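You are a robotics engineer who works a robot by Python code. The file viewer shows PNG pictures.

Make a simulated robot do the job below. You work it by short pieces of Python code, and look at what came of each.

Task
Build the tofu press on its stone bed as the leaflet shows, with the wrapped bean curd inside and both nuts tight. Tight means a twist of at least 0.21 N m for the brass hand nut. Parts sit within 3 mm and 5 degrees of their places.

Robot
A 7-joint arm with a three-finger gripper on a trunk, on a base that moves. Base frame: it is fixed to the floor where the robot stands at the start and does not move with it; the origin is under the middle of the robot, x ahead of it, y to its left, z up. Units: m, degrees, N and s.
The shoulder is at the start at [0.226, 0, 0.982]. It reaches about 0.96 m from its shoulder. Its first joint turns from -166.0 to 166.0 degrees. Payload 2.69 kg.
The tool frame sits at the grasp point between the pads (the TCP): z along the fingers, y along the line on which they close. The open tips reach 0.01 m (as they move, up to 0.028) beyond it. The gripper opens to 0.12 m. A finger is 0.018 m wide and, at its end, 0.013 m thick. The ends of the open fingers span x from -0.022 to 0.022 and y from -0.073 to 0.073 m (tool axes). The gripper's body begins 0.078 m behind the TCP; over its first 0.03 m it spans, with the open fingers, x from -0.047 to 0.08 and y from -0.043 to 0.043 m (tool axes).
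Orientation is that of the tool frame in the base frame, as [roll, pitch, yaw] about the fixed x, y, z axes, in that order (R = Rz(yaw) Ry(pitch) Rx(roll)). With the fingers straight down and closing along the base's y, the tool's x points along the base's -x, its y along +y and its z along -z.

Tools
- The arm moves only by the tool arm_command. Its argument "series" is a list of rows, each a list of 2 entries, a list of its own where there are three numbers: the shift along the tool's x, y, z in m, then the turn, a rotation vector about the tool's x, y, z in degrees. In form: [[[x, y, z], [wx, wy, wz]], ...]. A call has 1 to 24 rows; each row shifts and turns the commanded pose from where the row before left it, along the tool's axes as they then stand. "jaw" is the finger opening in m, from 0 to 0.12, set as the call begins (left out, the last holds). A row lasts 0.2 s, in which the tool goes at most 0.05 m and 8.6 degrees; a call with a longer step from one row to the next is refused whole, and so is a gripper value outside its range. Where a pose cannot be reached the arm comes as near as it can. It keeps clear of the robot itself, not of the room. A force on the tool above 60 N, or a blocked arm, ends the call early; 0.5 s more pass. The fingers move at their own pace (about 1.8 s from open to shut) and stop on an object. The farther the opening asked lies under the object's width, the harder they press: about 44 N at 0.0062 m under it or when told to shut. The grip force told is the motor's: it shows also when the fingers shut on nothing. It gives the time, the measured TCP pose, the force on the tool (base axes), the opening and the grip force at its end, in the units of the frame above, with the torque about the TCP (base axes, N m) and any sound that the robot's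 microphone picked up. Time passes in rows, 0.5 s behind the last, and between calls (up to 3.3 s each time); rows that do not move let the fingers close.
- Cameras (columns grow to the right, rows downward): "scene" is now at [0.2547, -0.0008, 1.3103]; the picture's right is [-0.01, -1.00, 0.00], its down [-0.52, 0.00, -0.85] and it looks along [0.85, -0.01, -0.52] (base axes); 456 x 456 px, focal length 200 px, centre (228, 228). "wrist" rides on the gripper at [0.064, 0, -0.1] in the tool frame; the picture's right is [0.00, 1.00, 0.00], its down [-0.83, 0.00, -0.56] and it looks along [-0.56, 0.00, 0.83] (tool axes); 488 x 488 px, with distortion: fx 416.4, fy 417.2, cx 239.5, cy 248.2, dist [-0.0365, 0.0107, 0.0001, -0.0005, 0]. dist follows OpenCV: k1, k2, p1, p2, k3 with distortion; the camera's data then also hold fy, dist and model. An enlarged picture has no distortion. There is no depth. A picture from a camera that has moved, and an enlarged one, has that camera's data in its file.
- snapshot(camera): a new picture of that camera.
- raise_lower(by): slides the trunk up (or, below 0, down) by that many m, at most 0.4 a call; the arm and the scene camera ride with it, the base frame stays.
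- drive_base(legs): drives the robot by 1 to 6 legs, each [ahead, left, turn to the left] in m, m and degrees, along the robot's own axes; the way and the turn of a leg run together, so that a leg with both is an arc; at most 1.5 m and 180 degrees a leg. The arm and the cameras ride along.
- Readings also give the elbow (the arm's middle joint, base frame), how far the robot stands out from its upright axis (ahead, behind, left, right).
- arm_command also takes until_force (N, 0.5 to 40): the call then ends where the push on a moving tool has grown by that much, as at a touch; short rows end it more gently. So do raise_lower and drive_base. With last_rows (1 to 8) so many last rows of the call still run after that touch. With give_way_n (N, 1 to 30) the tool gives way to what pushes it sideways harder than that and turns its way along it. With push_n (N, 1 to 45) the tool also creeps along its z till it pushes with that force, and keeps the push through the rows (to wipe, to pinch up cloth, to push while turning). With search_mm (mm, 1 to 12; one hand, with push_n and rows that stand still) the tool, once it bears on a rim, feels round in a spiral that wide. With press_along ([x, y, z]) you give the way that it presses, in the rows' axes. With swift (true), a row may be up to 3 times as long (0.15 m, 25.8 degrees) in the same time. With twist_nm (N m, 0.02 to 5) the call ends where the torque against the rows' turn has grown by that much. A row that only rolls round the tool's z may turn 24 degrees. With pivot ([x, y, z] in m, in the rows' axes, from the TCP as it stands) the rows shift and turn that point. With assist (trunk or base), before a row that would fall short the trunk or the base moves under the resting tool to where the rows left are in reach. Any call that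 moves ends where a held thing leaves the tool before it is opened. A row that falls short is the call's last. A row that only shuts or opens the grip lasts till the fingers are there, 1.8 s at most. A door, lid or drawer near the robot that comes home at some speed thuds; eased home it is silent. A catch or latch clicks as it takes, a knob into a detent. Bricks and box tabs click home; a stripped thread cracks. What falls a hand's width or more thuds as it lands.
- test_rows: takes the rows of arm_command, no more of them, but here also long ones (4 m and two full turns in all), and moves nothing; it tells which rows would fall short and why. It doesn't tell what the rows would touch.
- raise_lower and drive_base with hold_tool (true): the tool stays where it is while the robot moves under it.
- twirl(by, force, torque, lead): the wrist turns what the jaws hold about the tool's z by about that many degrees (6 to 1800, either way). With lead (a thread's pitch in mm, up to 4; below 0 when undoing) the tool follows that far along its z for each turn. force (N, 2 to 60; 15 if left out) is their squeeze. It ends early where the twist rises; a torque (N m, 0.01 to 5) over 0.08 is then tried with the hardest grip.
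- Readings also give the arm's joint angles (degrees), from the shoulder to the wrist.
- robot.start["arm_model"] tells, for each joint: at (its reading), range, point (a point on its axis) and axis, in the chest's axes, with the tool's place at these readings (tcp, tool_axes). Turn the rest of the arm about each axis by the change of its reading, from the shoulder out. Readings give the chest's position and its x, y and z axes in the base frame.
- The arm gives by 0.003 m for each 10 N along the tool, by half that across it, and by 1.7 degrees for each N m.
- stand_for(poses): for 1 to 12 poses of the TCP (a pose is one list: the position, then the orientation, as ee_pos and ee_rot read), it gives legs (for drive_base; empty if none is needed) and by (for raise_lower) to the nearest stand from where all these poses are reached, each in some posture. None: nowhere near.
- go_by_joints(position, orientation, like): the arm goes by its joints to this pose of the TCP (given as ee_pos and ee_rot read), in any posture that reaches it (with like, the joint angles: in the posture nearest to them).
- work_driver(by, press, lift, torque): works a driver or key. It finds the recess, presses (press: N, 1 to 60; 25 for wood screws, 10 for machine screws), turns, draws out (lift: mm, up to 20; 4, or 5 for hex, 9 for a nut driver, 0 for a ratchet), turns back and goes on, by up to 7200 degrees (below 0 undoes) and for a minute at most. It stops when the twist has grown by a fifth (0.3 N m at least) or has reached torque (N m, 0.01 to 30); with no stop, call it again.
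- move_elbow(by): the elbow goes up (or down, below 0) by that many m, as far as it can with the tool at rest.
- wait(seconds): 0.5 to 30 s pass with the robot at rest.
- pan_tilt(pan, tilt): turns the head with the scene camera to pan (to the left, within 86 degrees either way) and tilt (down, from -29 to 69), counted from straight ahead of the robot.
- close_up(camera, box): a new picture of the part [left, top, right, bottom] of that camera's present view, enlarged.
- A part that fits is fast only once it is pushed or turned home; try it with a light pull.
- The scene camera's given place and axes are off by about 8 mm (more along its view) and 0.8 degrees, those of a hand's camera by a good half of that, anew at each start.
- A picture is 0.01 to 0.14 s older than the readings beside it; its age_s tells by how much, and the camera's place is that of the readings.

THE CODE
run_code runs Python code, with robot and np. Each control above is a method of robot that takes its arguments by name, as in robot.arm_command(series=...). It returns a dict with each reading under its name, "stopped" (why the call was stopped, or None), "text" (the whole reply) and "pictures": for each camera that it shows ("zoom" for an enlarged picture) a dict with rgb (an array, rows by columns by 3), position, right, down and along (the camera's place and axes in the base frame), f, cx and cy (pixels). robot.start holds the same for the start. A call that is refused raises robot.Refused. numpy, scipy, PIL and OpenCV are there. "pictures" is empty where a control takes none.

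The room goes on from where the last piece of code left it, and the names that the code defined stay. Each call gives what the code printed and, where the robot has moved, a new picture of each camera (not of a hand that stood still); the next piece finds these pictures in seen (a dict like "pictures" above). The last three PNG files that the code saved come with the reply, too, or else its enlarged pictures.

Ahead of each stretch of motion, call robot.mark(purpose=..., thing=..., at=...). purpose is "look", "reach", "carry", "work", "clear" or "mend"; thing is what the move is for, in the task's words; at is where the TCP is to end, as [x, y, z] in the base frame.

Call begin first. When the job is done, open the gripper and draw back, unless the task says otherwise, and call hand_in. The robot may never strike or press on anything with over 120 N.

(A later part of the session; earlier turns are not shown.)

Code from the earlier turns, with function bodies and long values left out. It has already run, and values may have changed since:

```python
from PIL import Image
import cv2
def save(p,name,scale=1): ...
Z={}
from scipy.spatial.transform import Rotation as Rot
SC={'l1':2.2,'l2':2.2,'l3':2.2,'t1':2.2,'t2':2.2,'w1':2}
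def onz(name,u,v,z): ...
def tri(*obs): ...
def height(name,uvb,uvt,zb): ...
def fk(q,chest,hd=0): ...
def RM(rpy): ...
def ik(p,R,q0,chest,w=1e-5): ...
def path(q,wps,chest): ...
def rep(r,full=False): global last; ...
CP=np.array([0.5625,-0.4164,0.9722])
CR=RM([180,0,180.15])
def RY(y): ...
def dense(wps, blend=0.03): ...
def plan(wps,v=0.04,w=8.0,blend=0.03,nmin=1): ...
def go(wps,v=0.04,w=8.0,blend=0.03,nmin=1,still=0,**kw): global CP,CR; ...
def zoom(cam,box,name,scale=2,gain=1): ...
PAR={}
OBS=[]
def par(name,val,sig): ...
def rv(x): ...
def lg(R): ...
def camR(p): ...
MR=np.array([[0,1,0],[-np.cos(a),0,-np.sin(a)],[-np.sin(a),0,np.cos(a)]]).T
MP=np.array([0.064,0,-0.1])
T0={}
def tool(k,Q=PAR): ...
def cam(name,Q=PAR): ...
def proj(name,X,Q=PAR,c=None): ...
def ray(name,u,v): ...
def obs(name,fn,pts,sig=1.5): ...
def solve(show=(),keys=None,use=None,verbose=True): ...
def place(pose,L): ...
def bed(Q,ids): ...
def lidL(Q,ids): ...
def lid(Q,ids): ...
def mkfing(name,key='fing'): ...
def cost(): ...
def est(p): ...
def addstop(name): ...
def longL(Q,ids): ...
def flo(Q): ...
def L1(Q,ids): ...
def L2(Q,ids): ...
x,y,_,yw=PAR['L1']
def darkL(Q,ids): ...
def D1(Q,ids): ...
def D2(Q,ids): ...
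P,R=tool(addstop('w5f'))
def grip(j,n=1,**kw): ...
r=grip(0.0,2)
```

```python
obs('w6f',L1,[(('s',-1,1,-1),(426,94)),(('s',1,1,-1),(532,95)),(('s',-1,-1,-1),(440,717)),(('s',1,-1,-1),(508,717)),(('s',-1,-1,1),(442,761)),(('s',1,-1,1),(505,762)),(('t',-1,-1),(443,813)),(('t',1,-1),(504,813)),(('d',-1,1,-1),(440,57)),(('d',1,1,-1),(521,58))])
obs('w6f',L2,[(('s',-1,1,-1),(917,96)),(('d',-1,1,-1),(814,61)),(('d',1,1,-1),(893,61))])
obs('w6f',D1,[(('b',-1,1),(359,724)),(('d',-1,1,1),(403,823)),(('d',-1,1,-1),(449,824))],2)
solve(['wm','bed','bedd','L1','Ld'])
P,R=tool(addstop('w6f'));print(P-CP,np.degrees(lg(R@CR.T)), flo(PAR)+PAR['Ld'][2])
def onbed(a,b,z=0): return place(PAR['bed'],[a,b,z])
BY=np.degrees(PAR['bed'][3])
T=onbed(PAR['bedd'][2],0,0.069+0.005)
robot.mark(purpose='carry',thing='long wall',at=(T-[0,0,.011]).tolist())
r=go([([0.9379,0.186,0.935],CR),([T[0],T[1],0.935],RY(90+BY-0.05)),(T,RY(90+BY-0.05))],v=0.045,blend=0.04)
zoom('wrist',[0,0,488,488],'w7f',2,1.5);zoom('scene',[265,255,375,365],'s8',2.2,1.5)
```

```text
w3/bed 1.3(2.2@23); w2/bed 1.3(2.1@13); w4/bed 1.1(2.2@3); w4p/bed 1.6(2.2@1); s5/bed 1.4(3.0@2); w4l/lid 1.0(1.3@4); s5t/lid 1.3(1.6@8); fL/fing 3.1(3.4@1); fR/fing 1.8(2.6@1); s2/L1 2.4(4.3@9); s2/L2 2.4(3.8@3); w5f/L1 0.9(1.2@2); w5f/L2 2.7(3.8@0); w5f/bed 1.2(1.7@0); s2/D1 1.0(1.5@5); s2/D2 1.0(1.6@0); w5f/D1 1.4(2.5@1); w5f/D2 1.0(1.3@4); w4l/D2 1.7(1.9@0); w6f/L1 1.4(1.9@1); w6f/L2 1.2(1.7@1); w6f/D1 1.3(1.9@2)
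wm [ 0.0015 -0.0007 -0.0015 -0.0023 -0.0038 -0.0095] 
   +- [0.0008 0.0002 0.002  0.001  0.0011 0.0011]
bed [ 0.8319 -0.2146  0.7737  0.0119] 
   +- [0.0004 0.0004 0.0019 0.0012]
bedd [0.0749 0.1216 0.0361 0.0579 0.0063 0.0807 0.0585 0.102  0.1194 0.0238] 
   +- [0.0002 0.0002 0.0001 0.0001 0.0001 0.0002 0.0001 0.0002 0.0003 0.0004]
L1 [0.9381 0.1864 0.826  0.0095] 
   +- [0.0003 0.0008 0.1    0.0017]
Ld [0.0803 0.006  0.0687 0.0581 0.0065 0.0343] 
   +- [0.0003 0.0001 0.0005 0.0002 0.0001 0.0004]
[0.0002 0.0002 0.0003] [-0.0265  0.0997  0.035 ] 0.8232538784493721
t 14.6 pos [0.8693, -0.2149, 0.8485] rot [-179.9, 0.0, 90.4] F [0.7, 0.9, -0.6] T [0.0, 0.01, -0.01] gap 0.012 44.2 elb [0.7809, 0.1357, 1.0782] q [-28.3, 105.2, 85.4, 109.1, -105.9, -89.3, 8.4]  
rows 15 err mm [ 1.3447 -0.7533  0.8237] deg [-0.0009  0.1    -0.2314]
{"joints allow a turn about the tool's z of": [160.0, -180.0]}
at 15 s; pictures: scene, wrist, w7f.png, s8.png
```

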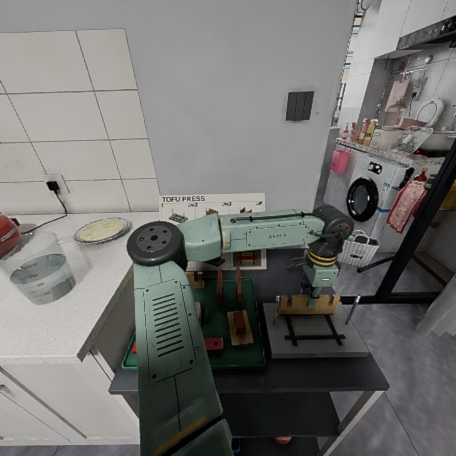

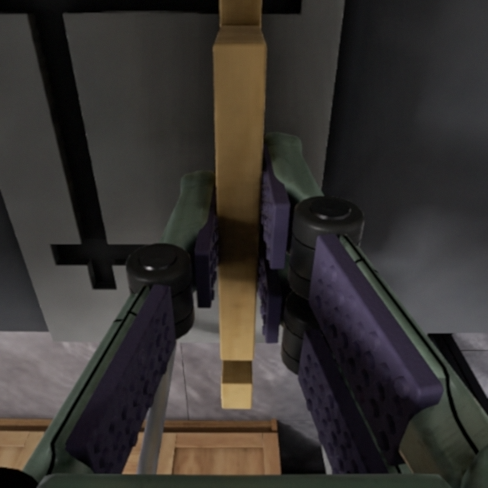

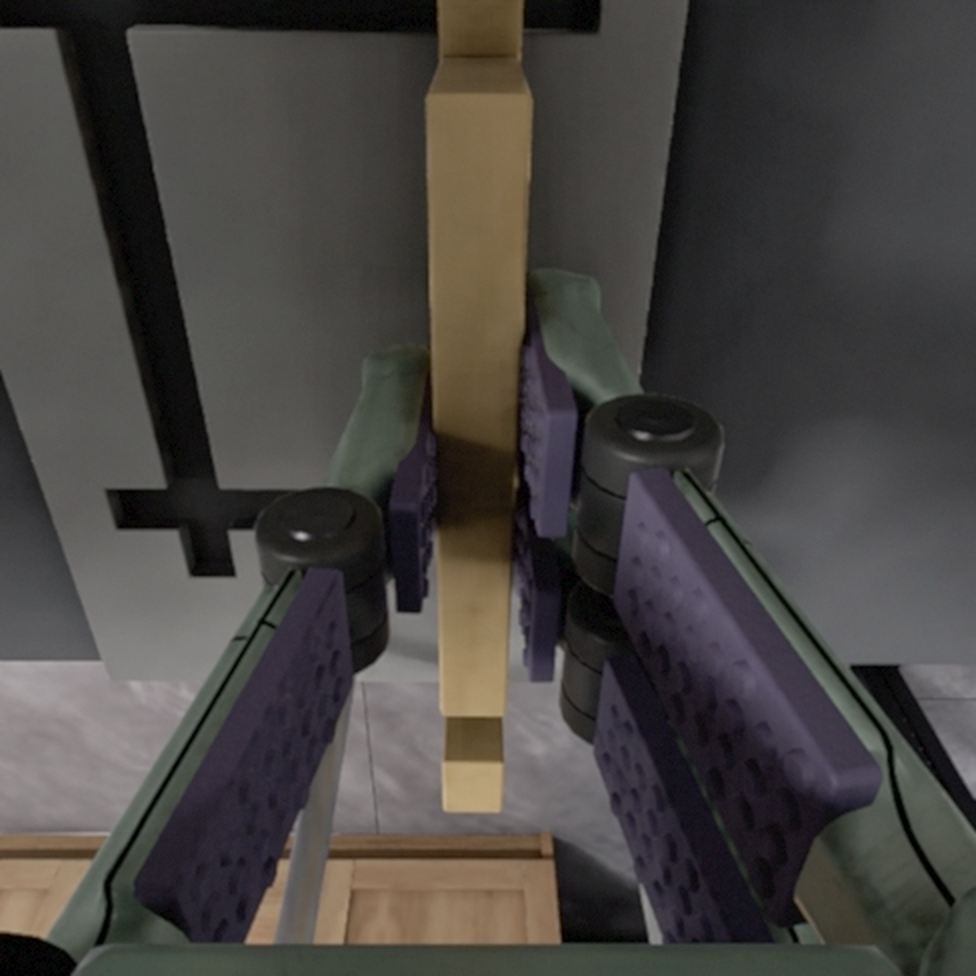

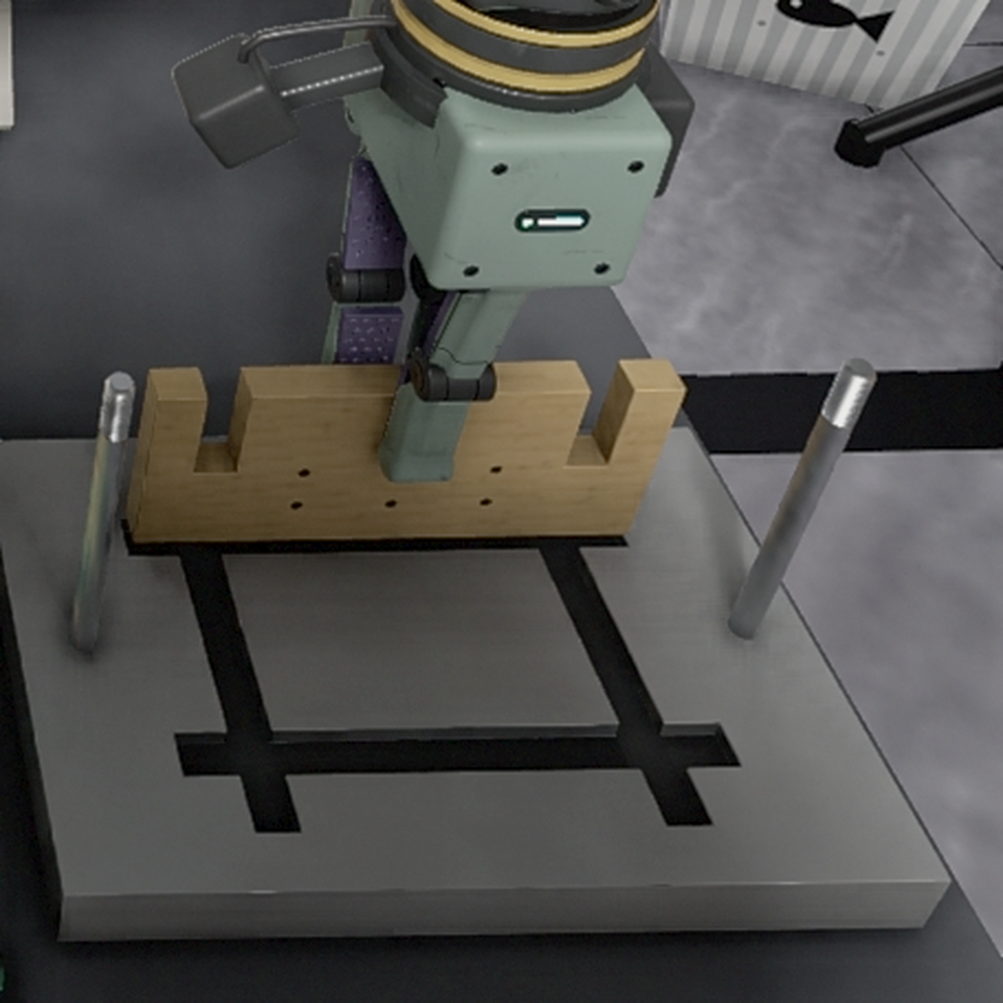

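```python
obs('w7f',bed,[(('i',-1,1),(128,29)),(('s',1,1,-1),(599,32)),(('i',-1,-1),(216,489)),(('s',-1,-1,-1),(104,489)),(('s',-1,-1,1),(117,529)),(('l',-1,-1,1),(190,576)),(('l',-1,-1,-1),(235,577)),(('c',-1,-1),(107,680))])
def held(key,Lf,init,tilt=.01):
    par(key,list(init)+[0,0,0],[.02]*3+[tilt,tilt,.05])
    def fn(Q,ids): return place(Q['bed'],np.array(Lf(Q,ids))@rv(Q[key][3:]).T+Q[key][:3])
    fn.__name__=key;return fn
H1=held('H1',longL,[.036,0,.074])
obs('w7f',H1,[(('s',-1,1,-1),(426,94)),(('s',1,1,-1),(532,95)),(('s',-1,-1,-1),(440,716)),(('s',1,-1,-1),(507,716)),(('s',-1,-1,1),(442,760)),(('s',1,-1,1),(504,761)),(('t',-1,-1),(443,811)),(('t',1,-1),(502,812)),(('d',-1,1,-1),(440,56)),(('d',1,1,-1),(521,57))])
obs('s8',H1,[(('t',1,1),(149,369)),(('t',-1,1),(158,403)),(('t',1,-1),(668,358)),(('t',-1,-1),(686,391)),(('b',-1,1),(136,542)),(('b',-1,-1),(630,534)),(('s',1,1,1),(197,368)),(('s',1,1,-1),(242,367)),(('s',1,-1,-1),(575,360)),(('s',1,-1,1),(619,359)),(('s',-1,1,1),(207,402)),(('s',-1,1,-1),(252,401)),(('s',-1,-1,-1),(591,393)),(('s',-1,-1,1),(635,392)),(('d',-1,1,1),(194,472)),(('d',-1,1,-1),(237,471)),(('d',-1,-1,-1),(566,465)),(('d',-1,-1,1),(608,464))])
solve(['wm','bed','bedd','H1','Ld'])
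P,R=tool(addstop('w7f'));print(P-CP,np.degrees(lg(R@CR.T)))
def tobed(X): return (np.array(X)-PAR['bed'][:3])@rv([0,0,PAR['bed'][3]])
print(tobed(H1(PAR,[('b',0,1),('b',0,-1)])))
def overlay(name,pts,out,gain=1.5):
    p=Z[name];s=SC[name]
    im=cv2.resize((255*(p['rgb']/255.)**(1/gain)).astype(np.uint8),None,fx=s,fy=s,interpolation=cv2.INTER_CUBIC)
    for u,v in proj(name,pts): cv2.circle(im,(int(round((u-.5)*16)),int(round((v-.5)*16))),32,(255,0,0),-1,cv2.LINE_AA,4)
    Image.fromarray(im).save(out)
zoom('scene',[270,280,346,356],'s8b',2.2,1.8)
overlay('s8b',np.r_[H1(PAR,[('b',-1,1),('b',-1,-1),('b',1,1),('t',-1,1),('t',-1,-1)]),bed(PAR,[('l',1,1,-1),('l',1,-1,-1),('l',1,1,1),('l',-1,1,1),('l',-1,-1,1)])],'o.png',1.8)
```

```text
w3/bed 1.3(2.3@23); w2/bed 1.3(2.1@13); w4/bed 1.1(2.2@3); w4p/bed 1.6(2.3@1); s5/bed 1.4(3.0@2); w4l/lid 1.0(1.3@4); s5t/lid 1.3(1.7@8); fL/fing 3.3(4.0@1); fR/fing 1.9(3.0@1); s2/L1 2.4(4.3@8); s2/L2 2.6(3.6@2); w5f/L1 0.9(1.1@2); w5f/L2 2.6(3.7@0); w5f/bed 1.3(1.8@0); s2/D1 1.0(1.6@5); s2/D2 1.1(1.7@0); w5f/D1 1.4(2.5@1); w5f/D2 1.0(1.3@4); w4l/D2 1.7(2.0@0); w6f/L1 1.5(2.2@4); w6f/L2 1.3(1.6@1); w6f/D1 1.3(1.9@2); w7f/bed 1.8(3.8@0); w7f/H1 1.4(2.3@8); s8/H1 1.3(2.9@4)
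wm [ 0.0013 -0.0008 -0.0013 -0.0027 -0.0042 -0.0102] 
   +- [0.0006 0.0002 0.0019 0.001  0.001  0.001 ]
bed [ 0.8321 -0.2146  0.7737  0.0119] 
   +- [0.0003 0.0004 0.0019 0.001 ]
bedd [0.0749 0.1216 0.0361 0.0579 0.0063 0.0807 0.0586 0.102  0.1194 0.0238] 
   +- [0.0001 0.0002 0.0001 0.0001 0.     0.0001 0.0001 0.0002 0.0002 0.0004]
H1 [ 0.0362 -0.0004  0.0737 -0.0005 -0.0084  0.0006] 
   +- [0.0002 0.0002 0.0003 0.0025 0.004  0.0016]
Ld [0.08   0.006  0.0688 0.058  0.0065 0.0341] 
   +- [0.0002 0.     0.0004 0.0001 0.0001 0.0003]
[ 0.0005 -0.0005 -0.0003] [0.0037 0.0414 0.0035]
[[ 0.0367  0.0796  0.0049]
 [ 0.0368 -0.0804  0.005 ]]
at 15 s; pictures: s8b.png, o.png
```

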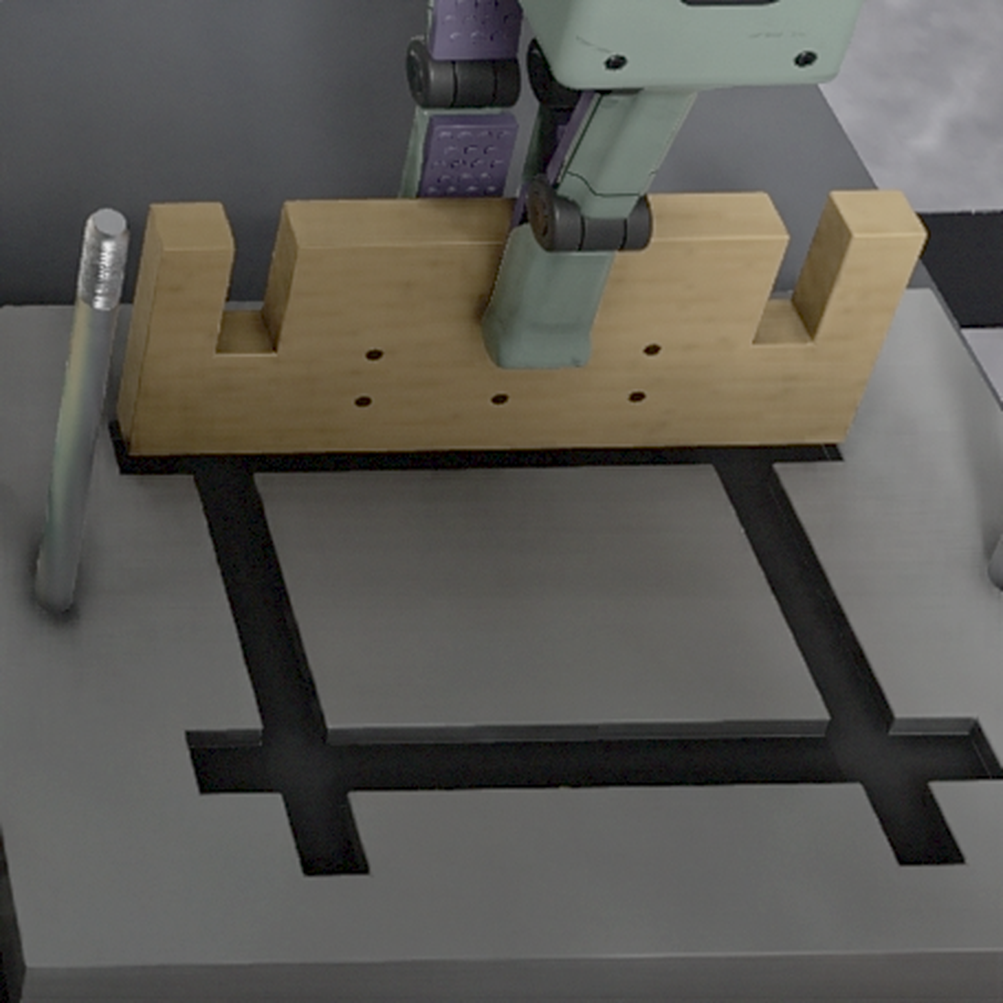

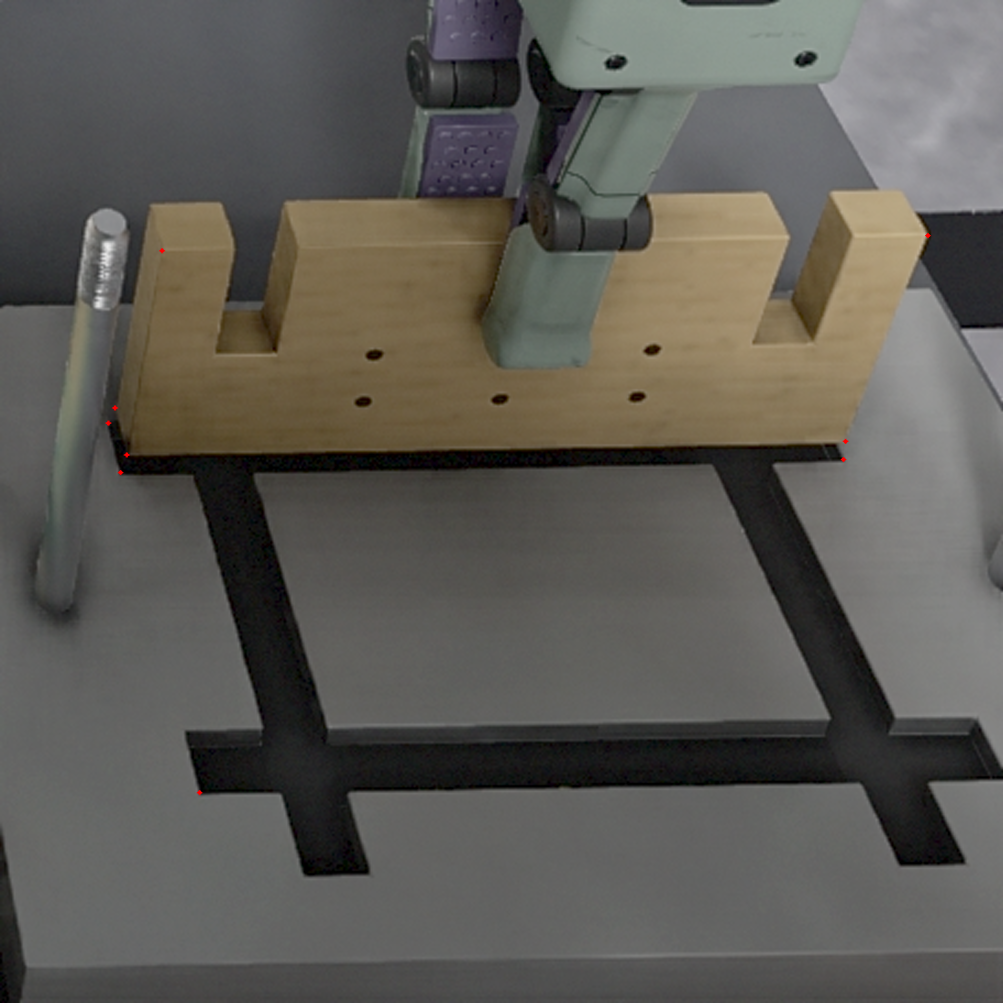

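```python
P0=CP.copy()
r=go([(P0+[-.00045,.0005,-.002],CR),(P0+[-.00045,.0005,-.015],CR)],v=0.0025,blend=0.0005,until_force=5)
zoom('scene',[270,280,346,356],'s9',2.2,1.8);zoom('wrist',[0,0,488,488],'w8f',2,1.5);print(P0)
```

```text
t 16.3 pos [0.8683, -0.2146, 0.8421] rot [-180.0, -0.1, 90.3] F [1.3, -0.2, -0.7] T [-0.01, -0.05, -0.03] gap 0.012 44.2 elb [0.7802, 0.1363, 1.0749] q [-28.5, 104.6, 85.8, 109.7, -105.1, -89.0, 8.2] STOP stopped in row 6: the force on the tool changed by as much as was asked; the commanded pose now lies on the row's line, as far along as the tool got
clock: 16.3
ee_pos: [0.8683, -0.2146, 0.8421]
ee_rot: [-180.0, -0.1, 90.3]
force: [1.3, -0.2, -0.7]
wrist_torque: [-0.01, -0.05, -0.03]
finger_gap: 0.012
grip_force: 44.2
joint angles: [-28.5, 104.6, 85.8, 109.7, -105.1, -89.0, 8.2]
elbow: [0.7802, 0.1363, 1.0749]
joints allow a turn about the tool's z of: [160.0, -180.0]
trunk travel left (down, up): [-0.559, 0.054]
robot x, y, heading: [0.2345, 0.0046, 0.2]
stands out: [0.677, 0.306, 0.306, 0.306]
chest position: [0.3601, 0.0006, 0.9811]
chest axes: [[1.0, 0.003, 0.0], [-0.003, 1.0, 0.0001], [0.0, -0.0001, 1.0]]
head pan, tilt: [-0.5, 31.6]
stopped in row 6: the force on the tool changed by as much as was asked; the commanded pose now lies on the row's line, as far along as the tool got
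rows 8 err mm [0. 0. 0.] deg [ 0.1     0.0008 -0.3314]
{"joints allow a turn about the tool's z of": [160.0, -180.0], 'stopped in row 6': "the force on the tool changed by as much as was asked; the commanded pose now lies on the row's line, as far along as the tool got"}
[ 0.868  -0.2141  0.8477]
at 16 s; pictures: scene, wrist, s9.png, w8f.png
```

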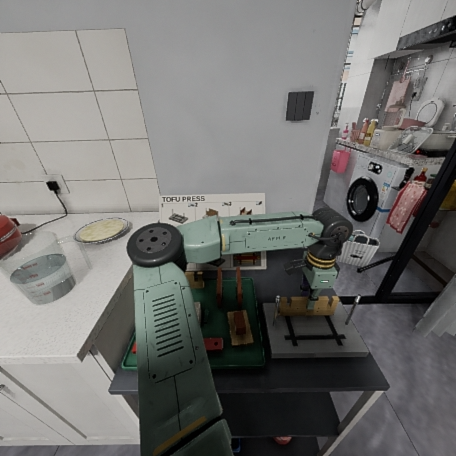

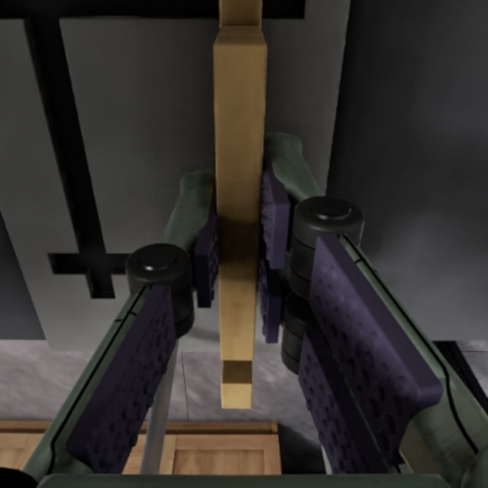

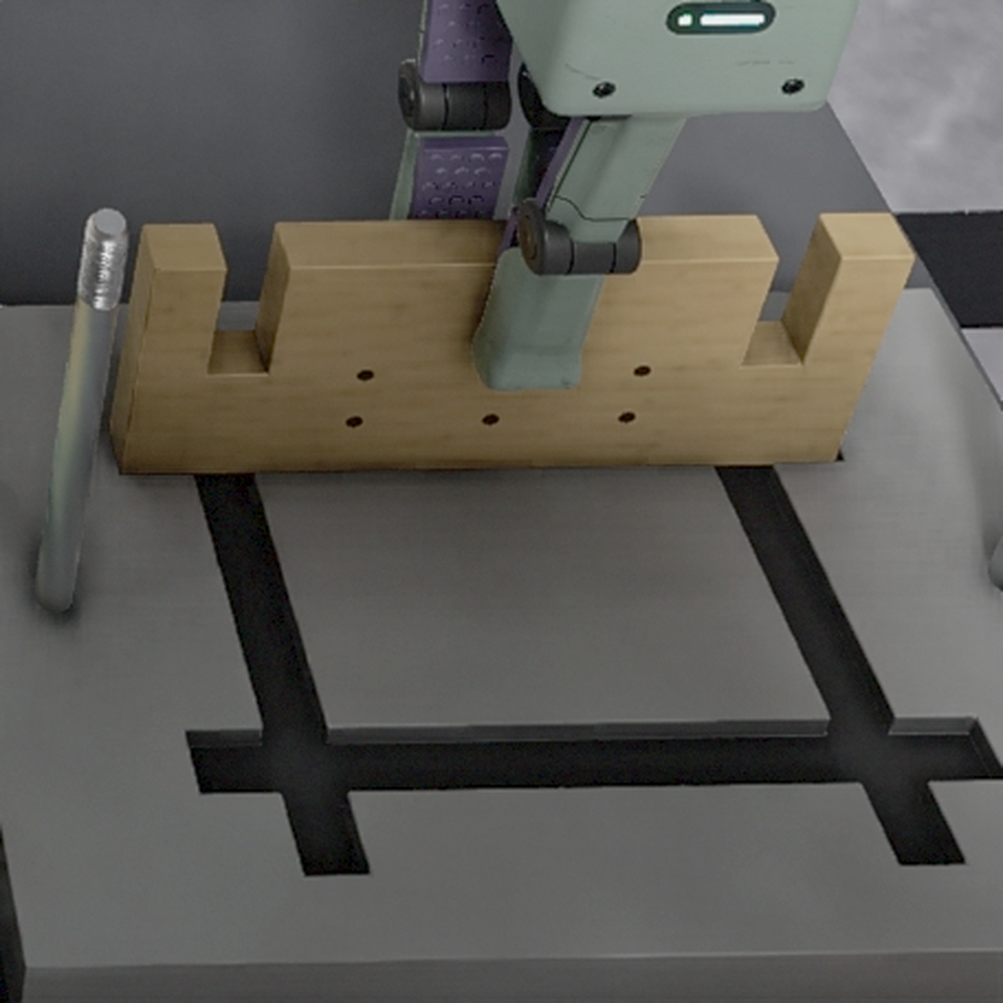

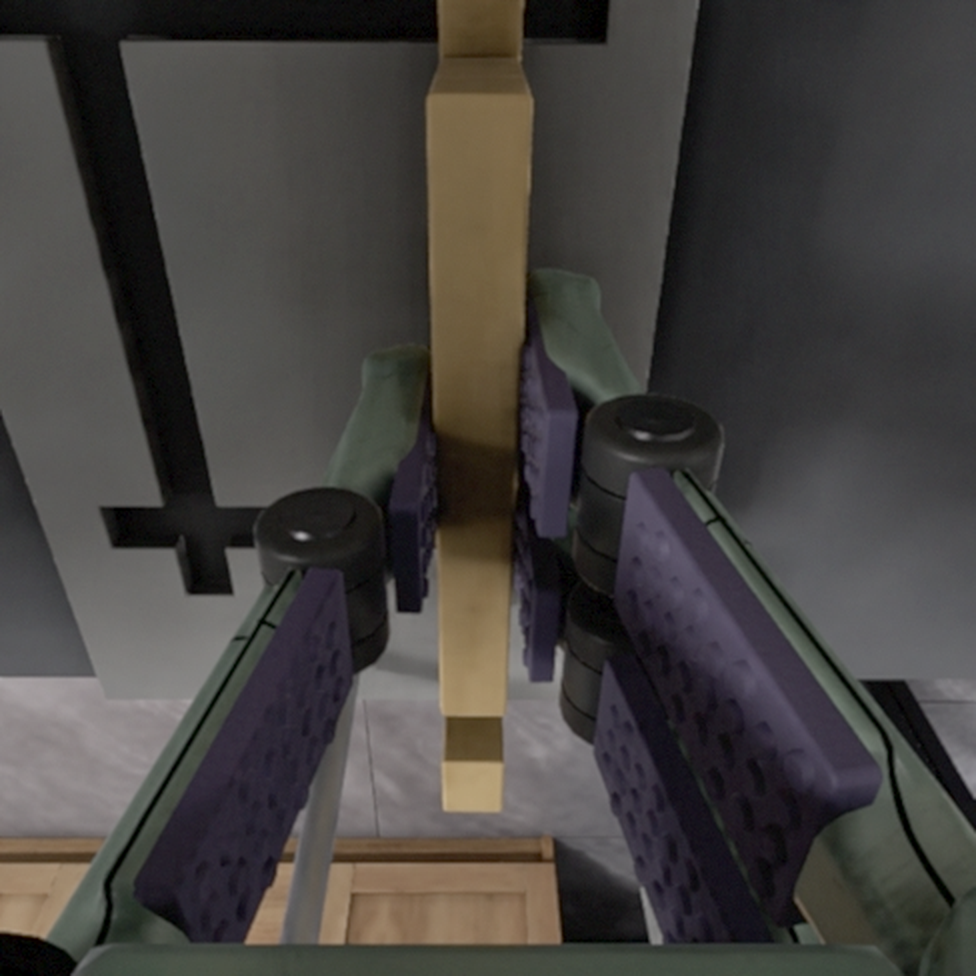

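```python
def crops(items,out,gain=1.8,half=45,k=5):
    ims=[]
    for name,u,v in items:
        p=Z[name];s=SC[name]
        im=cv2.resize((255*(p['rgb']/255.)**(1/gain)).astype(np.uint8),None,fx=s*k,fy=s*k,interpolation=cv2.INTER_CUBIC)
        im=np.pad(im,((half*k,half*k),(half*k,half*k),(0,0)))
        ims.append(im[v*k:(v+2*half)*k,u*k:(u+2*half)*k])
    Image.fromarray(np.vstack([np.hstack(ims[i:i+2]) for i in range(0,len(ims),2)])).save(out)
crops([('s9',135,450),('s9',825,450),('s8b',135,450),('s8b',825,450)],'o.png')
obs('w8f',bed,[(('i',-1,1),(121,40)),(('s',1,1,-1),(607,43)),(('i',-1,-1),(213,507)),(('s',-1,-1,-1),(99,507)),(('s',-1,-1,1),(112,548)),(('l',-1,-1,1),(187,594)),(('l',-1,-1,-1),(233,595)),(('c',-1,-1),(104,698))])
solve(keys=[addstop('w8f')],use=OBS[-1:])
print(tool(addstop('w8f'))[0]-tool(addstop('w7f'))[0],np.degrees(lg(tool(addstop('w8f'))[1]@tool(addstop('w7f'))[1].T)), Z['w8f']['position']-Z['w7f']['position'],Z['s9']['position'],Z['s8b']['position'])
```

```text
w8f/bed 2.0(3.4@0)
[-0.0008  0.0011 -0.0061] [ 0.0719 -0.0107 -0.067 ] [-0.0015  0.0027 -0.0064] [0.4878 0.0002 1.3104] [0.4878 0.0002 1.3104]
at 16 s; pictures: o.png
```

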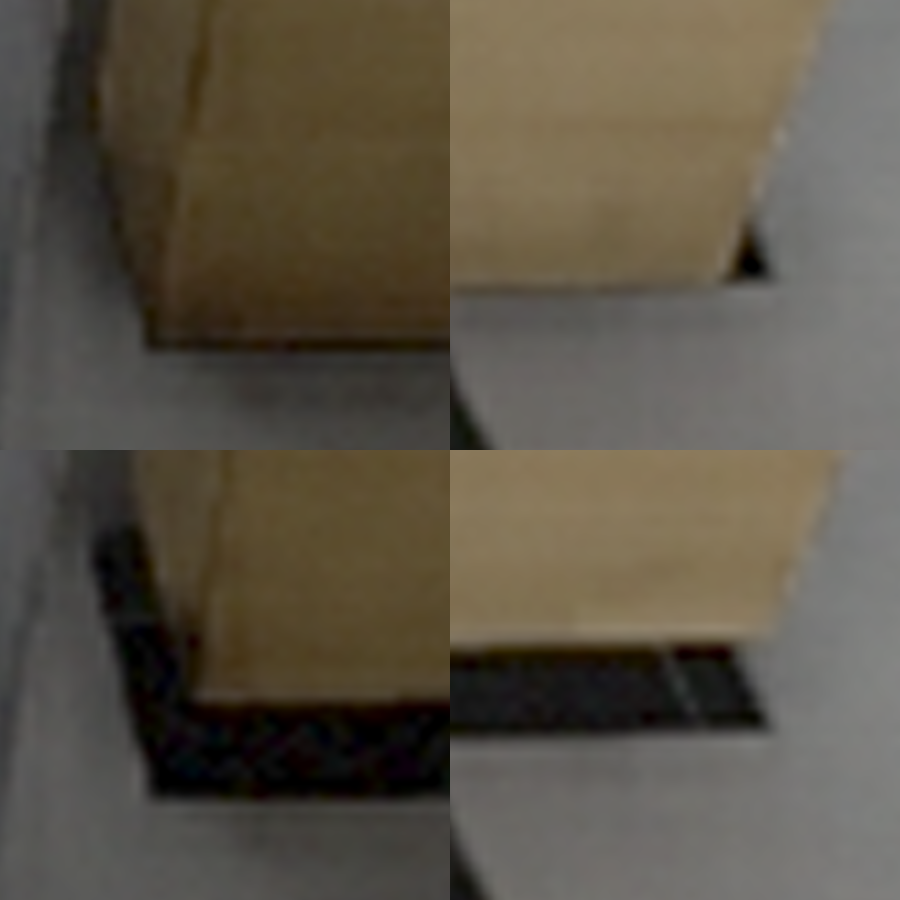

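```python
CP,CR=tool(addstop('w8f'))
P0=CP.copy();R1=rv([0,0,np.radians(.05)])@CR
r=go([(P0+[.0002,-.0004,-.0008],R1),(P0+[.0002,-.0004,-.011],R1)],v=0.002,blend=0.0003,until_force=8)
zoom('scene',[270,280,346,356],'s10',2.2,1.8);zoom('wrist',[0,0,488,488],'w9f',2,1.5);print(P0)
```

```text
t 18.1 pos [0.8673, -0.2147, 0.8387] rot [179.9, 0.0, 90.7] F [1.6, -0.4, 1.2] T [0.02, 0.0, -0.02] gap 0.012 44.0 elb [0.7826, 0.1375, 1.0731] q [-28.5, 104.2, 86.1, 110.0, -104.6, -88.8, 7.6] STOP stopped in row 6: the force on the tool changed by as much as was asked; the commanded pose now lies on the row's line, as far along as the tool got
clock: 18.1
ee_pos: [0.8673, -0.2147, 0.8387]
ee_rot: [179.9, 0.0, 90.7]
force: [1.6, -0.4, 1.2]
wrist_torque: [0.02, 0.0, -0.02]
finger_gap: 0.012
grip_force: 44.0
joint angles: [-28.5, 104.2, 86.1, 110.0, -104.6, -88.8, 7.6]
elbow: [0.7826, 0.1375, 1.0731]
joints allow a turn about the tool's z of: [160.0, -180.0]
trunk travel left (down, up): [-0.559, 0.054]
robot x, y, heading: [0.2345, 0.0046, 0.2]
stands out: [0.676, 0.306, 0.306, 0.306]
chest position: [0.36, 0.0007, 0.9811]
chest axes: [[1.0, 0.003, 0.0], [-0.003, 1.0, 0.0], [0.0, 0.0, 1.0]]
head pan, tilt: [-0.5, 31.6]
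stopped in row 6: the force on the tool changed by as much as was asked; the commanded pose now lies on the row's line, as far along as the tool got
rows 8 err mm [0. 0. 0.] deg [-0.0744 -0.1307  0.082 ]
{"joints allow a turn about the tool's z of": [160.0, -180.0], 'stopped in row 6': "the force on the tool changed by as much as was asked; the commanded pose now lies on the row's line, as far along as the tool got"}
[ 0.8678 -0.2135  0.8413]
at 18 s; pictures: scene, wrist, s10.png, w9f.png
```

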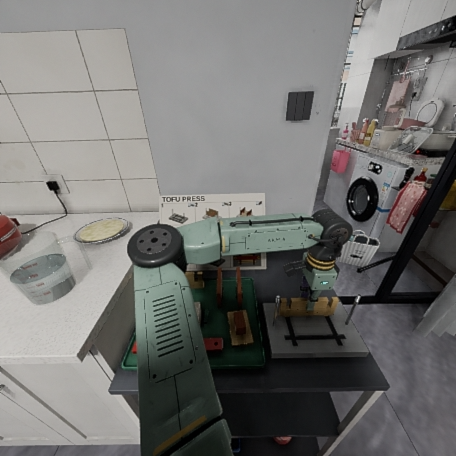

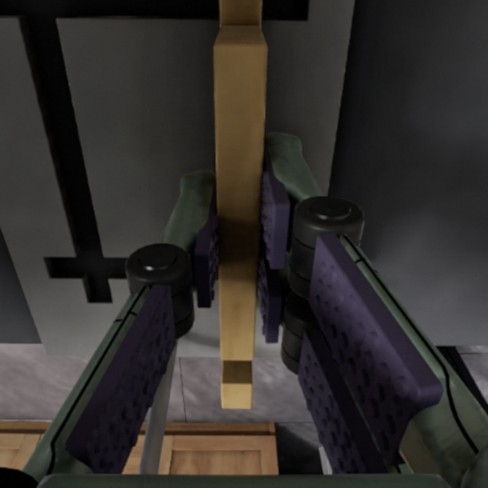

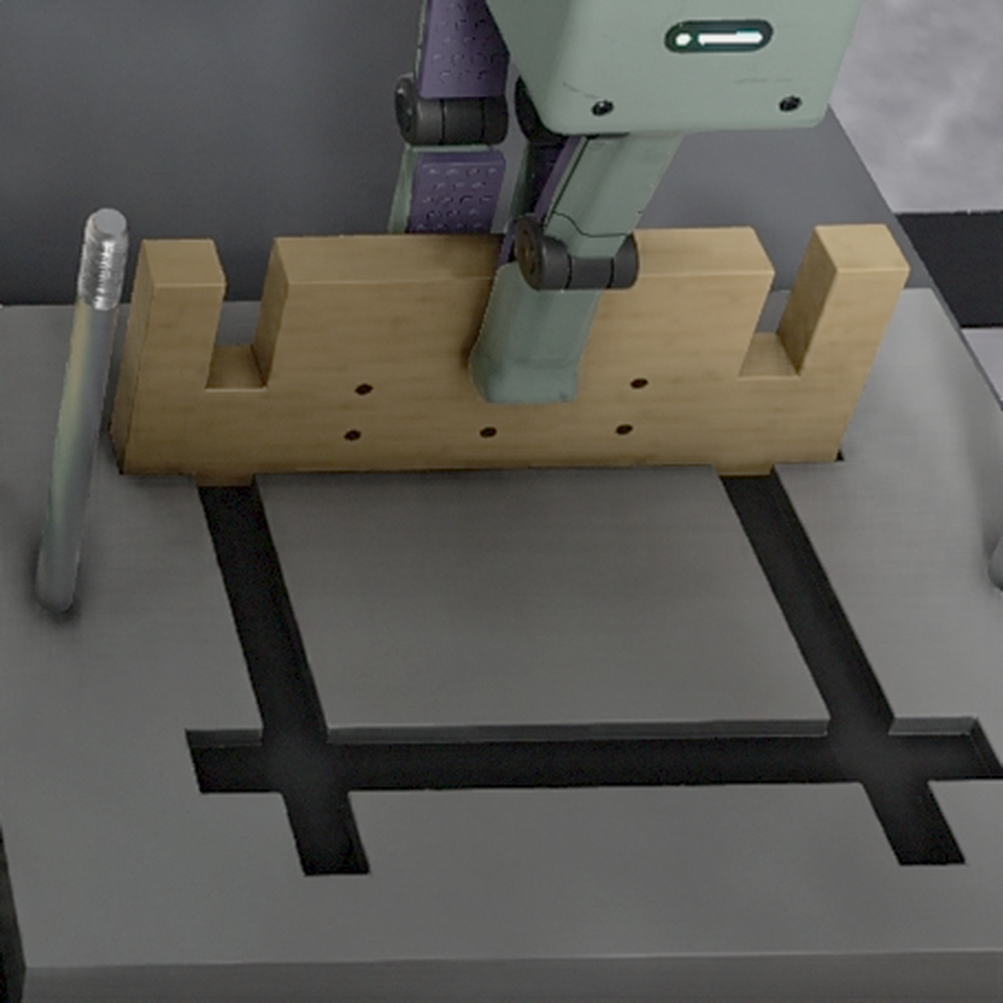

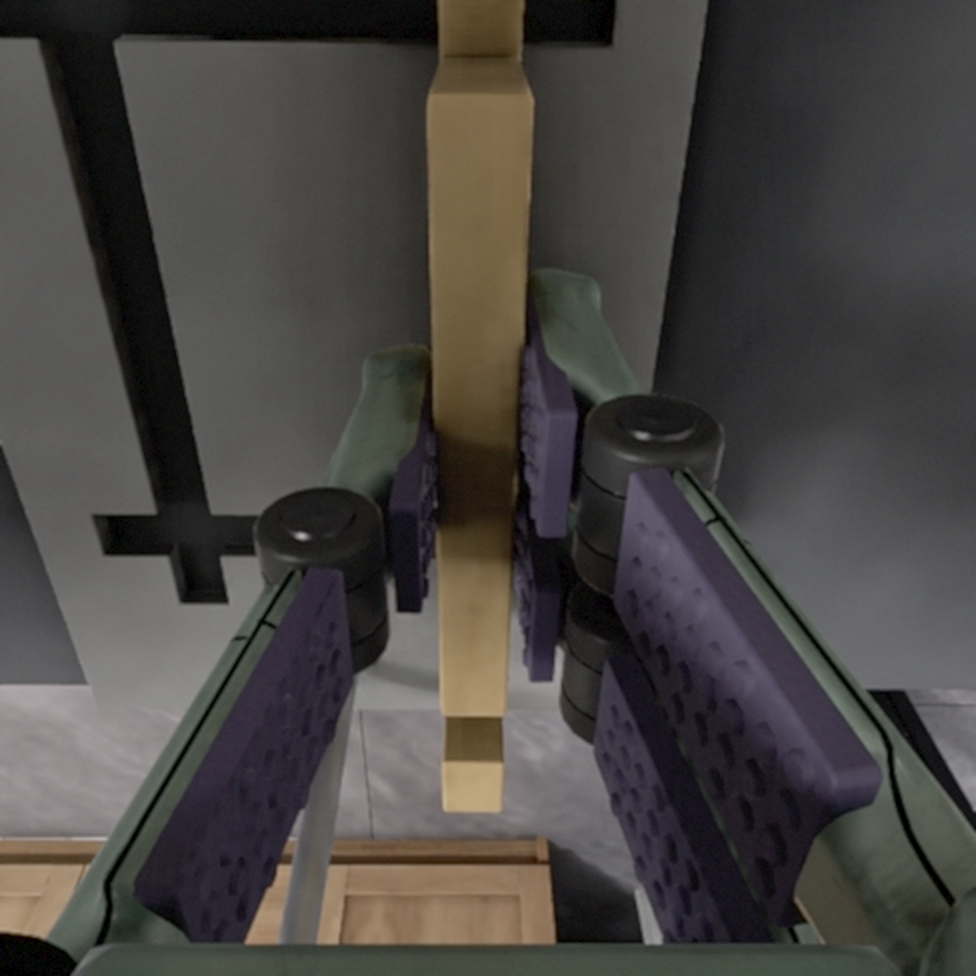

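```python
def go(wps,v=0.04,w=8.0,blend=0.03,nmin=1,still=0,pre=0,**kw):
    global CP,CR
    rows,poses=plan(wps,v,w,blend,nmin)
    rows=[[[0,0,0],[0,0,0]]]*pre+rows+[[[0,0,0],[0,0,0]]]*still; poses=[(CP,CR)]*pre+poses+[poses[-1]]*still
    for i in range(0,len(rows),24):
        r=robot.arm_command(series=rows[i:i+24],**kw); kw.pop('jaw',None)
        CP,CR=poses[min(i+24,len(rows))-1]
        rep(r)
        if r['stopped']:
            CP=np.array(r['ee_pos']); break
    print('rows',len(rows),'err mm',(np.array(r['ee_pos'])-CP)*1e3,'deg',np.degrees(lg(RM(r['ee_rot'])@CR.T)),'chest',r['chest position'])
    ex=[k for k in r if k not in robot.start and not k.startswith('stopped')]
    if ex: print({k:r[k] for k in ex})
    return r
obs('w9f',bed,[(('i',-1,1),(115,38)),(('s',1,1,-1),(613,45)),(('i',-1,-1),(207,515)),(('s',-1,-1,-1),(92,514)),(('s',-1,-1,1),(105,555)),(('l',-1,-1,1),(181,603)),(('l',-1,-1,-1),(228,603)),(('c',-1,-1),(96,708))])
solve(keys=[addstop('w9f')],use=OBS[-1:])
CP,CR=tool(addstop('w9f'));print(CP,Rot.from_matrix(CR).as_euler('xyz',degrees=True),PAR['L2'])
x,y,_,yw=PAR['L2']
robot.mark(purpose='clear',thing='first long wall',at=[CP[0],CP[1],0.90])
r=go([([CP[0],CP[1],0.90],CR)],pre=1,jaw=0.03)
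robot.mark(purpose='reach',thing='second long wall',at=[x,y,0.8228])
R1=RY(90+np.degrees(yw)-.1)
r=go([([CP[0]+.012,CP[1]+.02,0.935],CR),([x,y,0.935],R1),([x,y,0.8228],R1)],v=0.045,blend=0.04)
zoom('wrist',[0,0,488,488],'w10f',2,1.5);zoom('scene',[265,270,375,380],'s11',2.2,1.5)
```

```text
w9f/bed 2.1(3.7@2)
[ 0.8674 -0.2137  0.8373] [179.9783  -0.0654  90.8891] [0.9936 0.187  0.826  0.0214]
t 19.8 pos [0.8679, -0.2145, 0.9007] rot [179.9, 0.0, 90.7] F [-0.2, -0.4, 0.5] T [0.02, -0.01, -0.02] gap 0.03 0.0 elb [0.7715, 0.1347, 1.1006] q [-28.6, 108.5, 80.2, 106.7, -110.5, -93.5, 9.0]  
rows 4 err mm [ 0.4748 -0.8063  0.7   ] deg [-0.0644 -0.0792 -0.1891] chest [0.3601, 0.0007, 0.9811]
{"joints allow a turn about the tool's z of": [160.0, -180.0]}
t 22.9 pos [0.9956, 0.1861, 0.8214] rot [180.0, 0.0, 90.7] F [-0.9, -0.1, 0.8] T [0.0, 0.0, 0.02] gap 0.03 0.0 elb [0.6551, 0.3036, 1.0263] q [-62.6, 96.6, 86.0, 86.9, -96.4, -94.3, 64.7]  
rows 14 err mm [ 2.0175 -0.9319 -1.4   ] deg [ 0.      0.     -0.4256] chest [0.36, 0.0006, 0.9815]
{"joints allow a turn about the tool's z of": [100.0, -240.0]}
at 23 s; pictures: scene, wrist, w10f.png, s11.png
```

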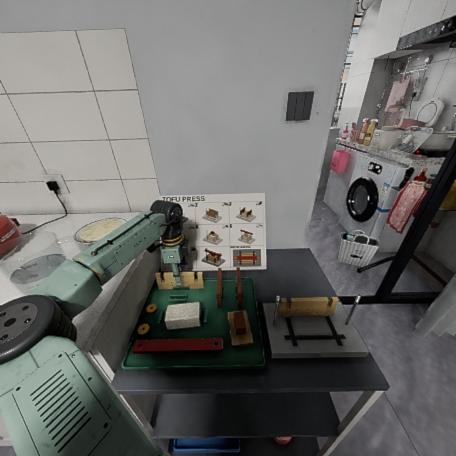

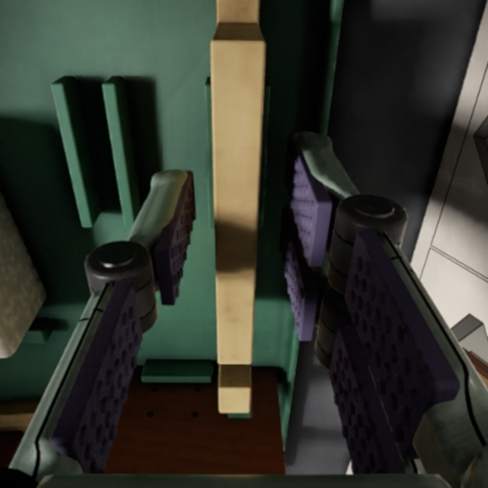

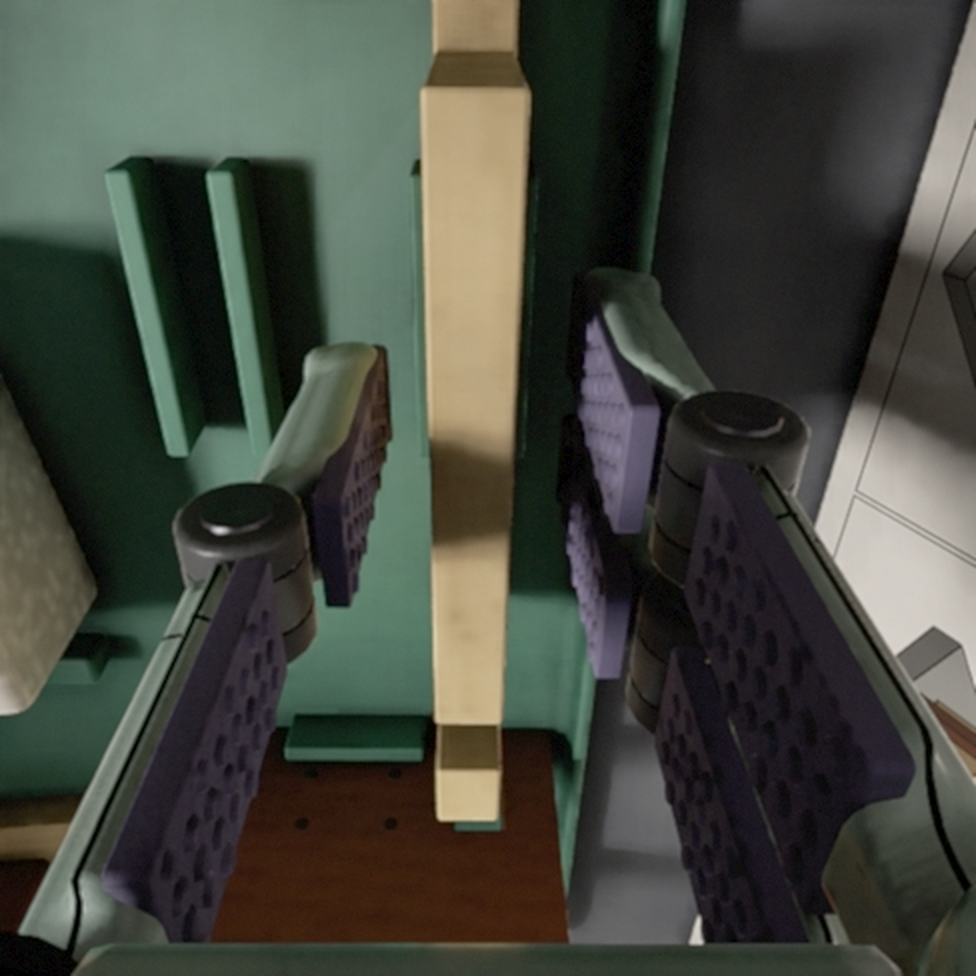

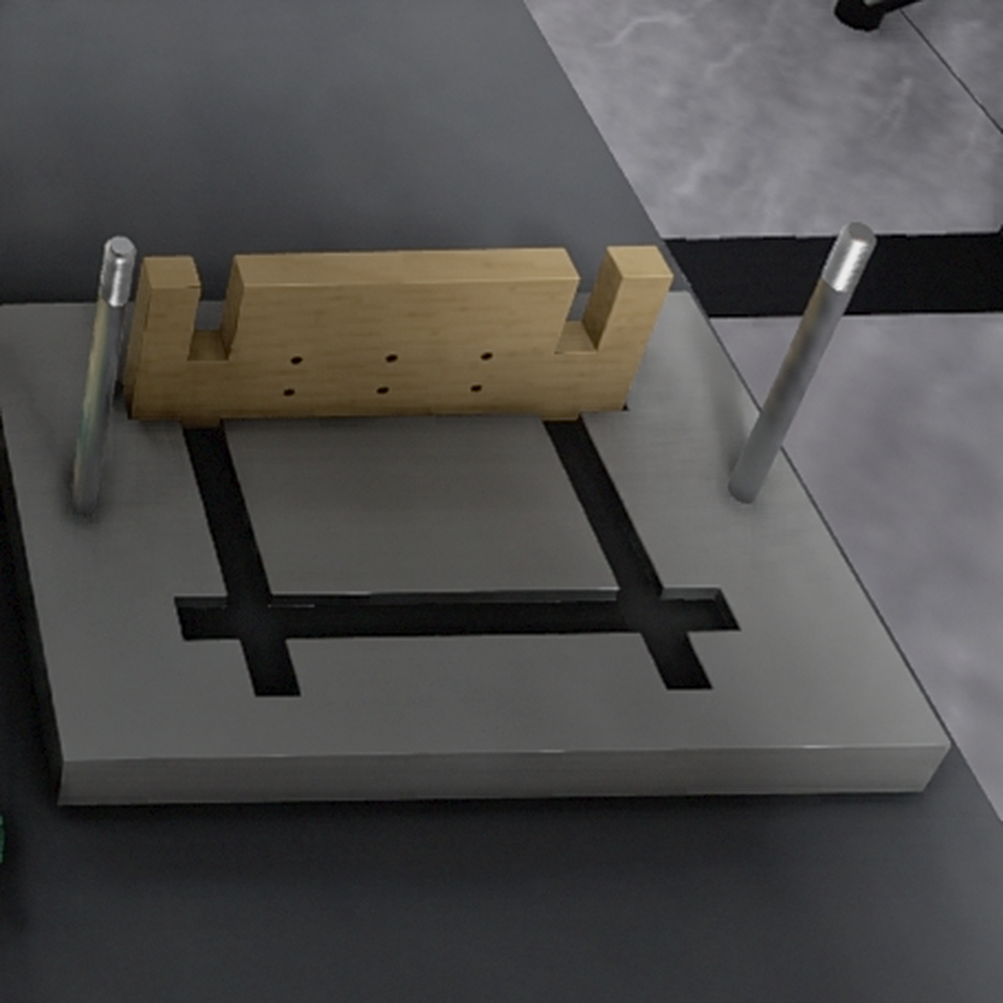

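```python
obs('w10f',L2,[(('s',-1,1,-1),(420,87)),(('s',1,1,-1),(530,89)),(('s',-1,-1,-1),(434,724)),(('s',1,-1,-1),(503,725)),(('s',-1,-1,1),(436,768)),(('s',1,-1,1),(501,769)),(('t',-1,-1),(437,821)),(('t',1,-1),(499,821)),(('d',-1,1,-1),(435,52)),(('d',1,1,-1),(517,53))])
solve(['L2','wm'],verbose=False)
P,R=tool(addstop('w10f'));print(P-CP,np.degrees(lg(R@CR.T)),Z['s11']['position'])
CP,CR=P,R
off=R.T@(L2(PAR,[('t',0,0)])[0]-P);print('in hand',off)
r=grip(0.0,1)
BY=np.degrees(PAR['bed'][3]);R1=RY(90+BY-0.03)
T=onbed(-PAR['bedd'][2],0,0.069+0.005)-R1@(off*[1,0,1])
robot.mark(purpose='carry',thing='second long wall',at=(T-[0,0,.009]).tolist())
r=go([([CP[0],CP[1],0.94],CR),([0.91,0.02,0.987],R1),([T[0],T[1],0.987],R1),(T,R1)],v=0.045,blend=0.03)
zoom('wrist',[0,0,488,488],'w11f',2,1.5);zoom('scene',[272,285,362,375],'s12',2.2,1.5)
```

```text
L2 [0.9933 0.1872 0.826  0.0147] 
   +- [0.0003 0.0005 0.1    0.0019]
wm [ 0.0014 -0.0009 -0.0014 -0.0032 -0.004  -0.0108] 
   +- [0.0005 0.0002 0.0019 0.0009 0.0009 0.0009]
[ 0.0006 -0.0008 -0.0016] [ 0.0071  0.004  -0.1686] [0.4878 0.0002 1.3108]
in hand [ 0.001  -0.0009 -0.0026]
t 23.9 pos [0.9958, 0.1864, 0.8211] rot [180.0, 0.0, 90.7] F [-0.8, -0.3, 0.1] T [-0.01, 0.03, 0.01] gap 0.012 37.9 elb [0.6551, 0.3036, 1.0263] q [-62.6, 96.6, 86.0, 86.8, -96.3, -94.3, 64.7]  
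t 27.9 pos [0.7972, -0.2174, 0.8462] rot [180.0, 0.0, 90.7] F [-0.6, -0.3, -0.1] T [0.02, 0.0, -0.06] gap 0.012 43.8 elb [0.7798, 0.1446, 1.0755] q [-29.7, 104.2, 81.9, 121.5, -106.3, -89.4, -3.2]  
rows 18 err mm [ 1.2061 -1.3699  0.889 ] deg [-0.      0.      0.0767] chest [0.3601, 0.0006, 0.9812]
{"joints allow a turn about the tool's z of": [180.0, -170.0]}
at 28 s; pictures: scene, wrist, w11f.png, s12.png
```

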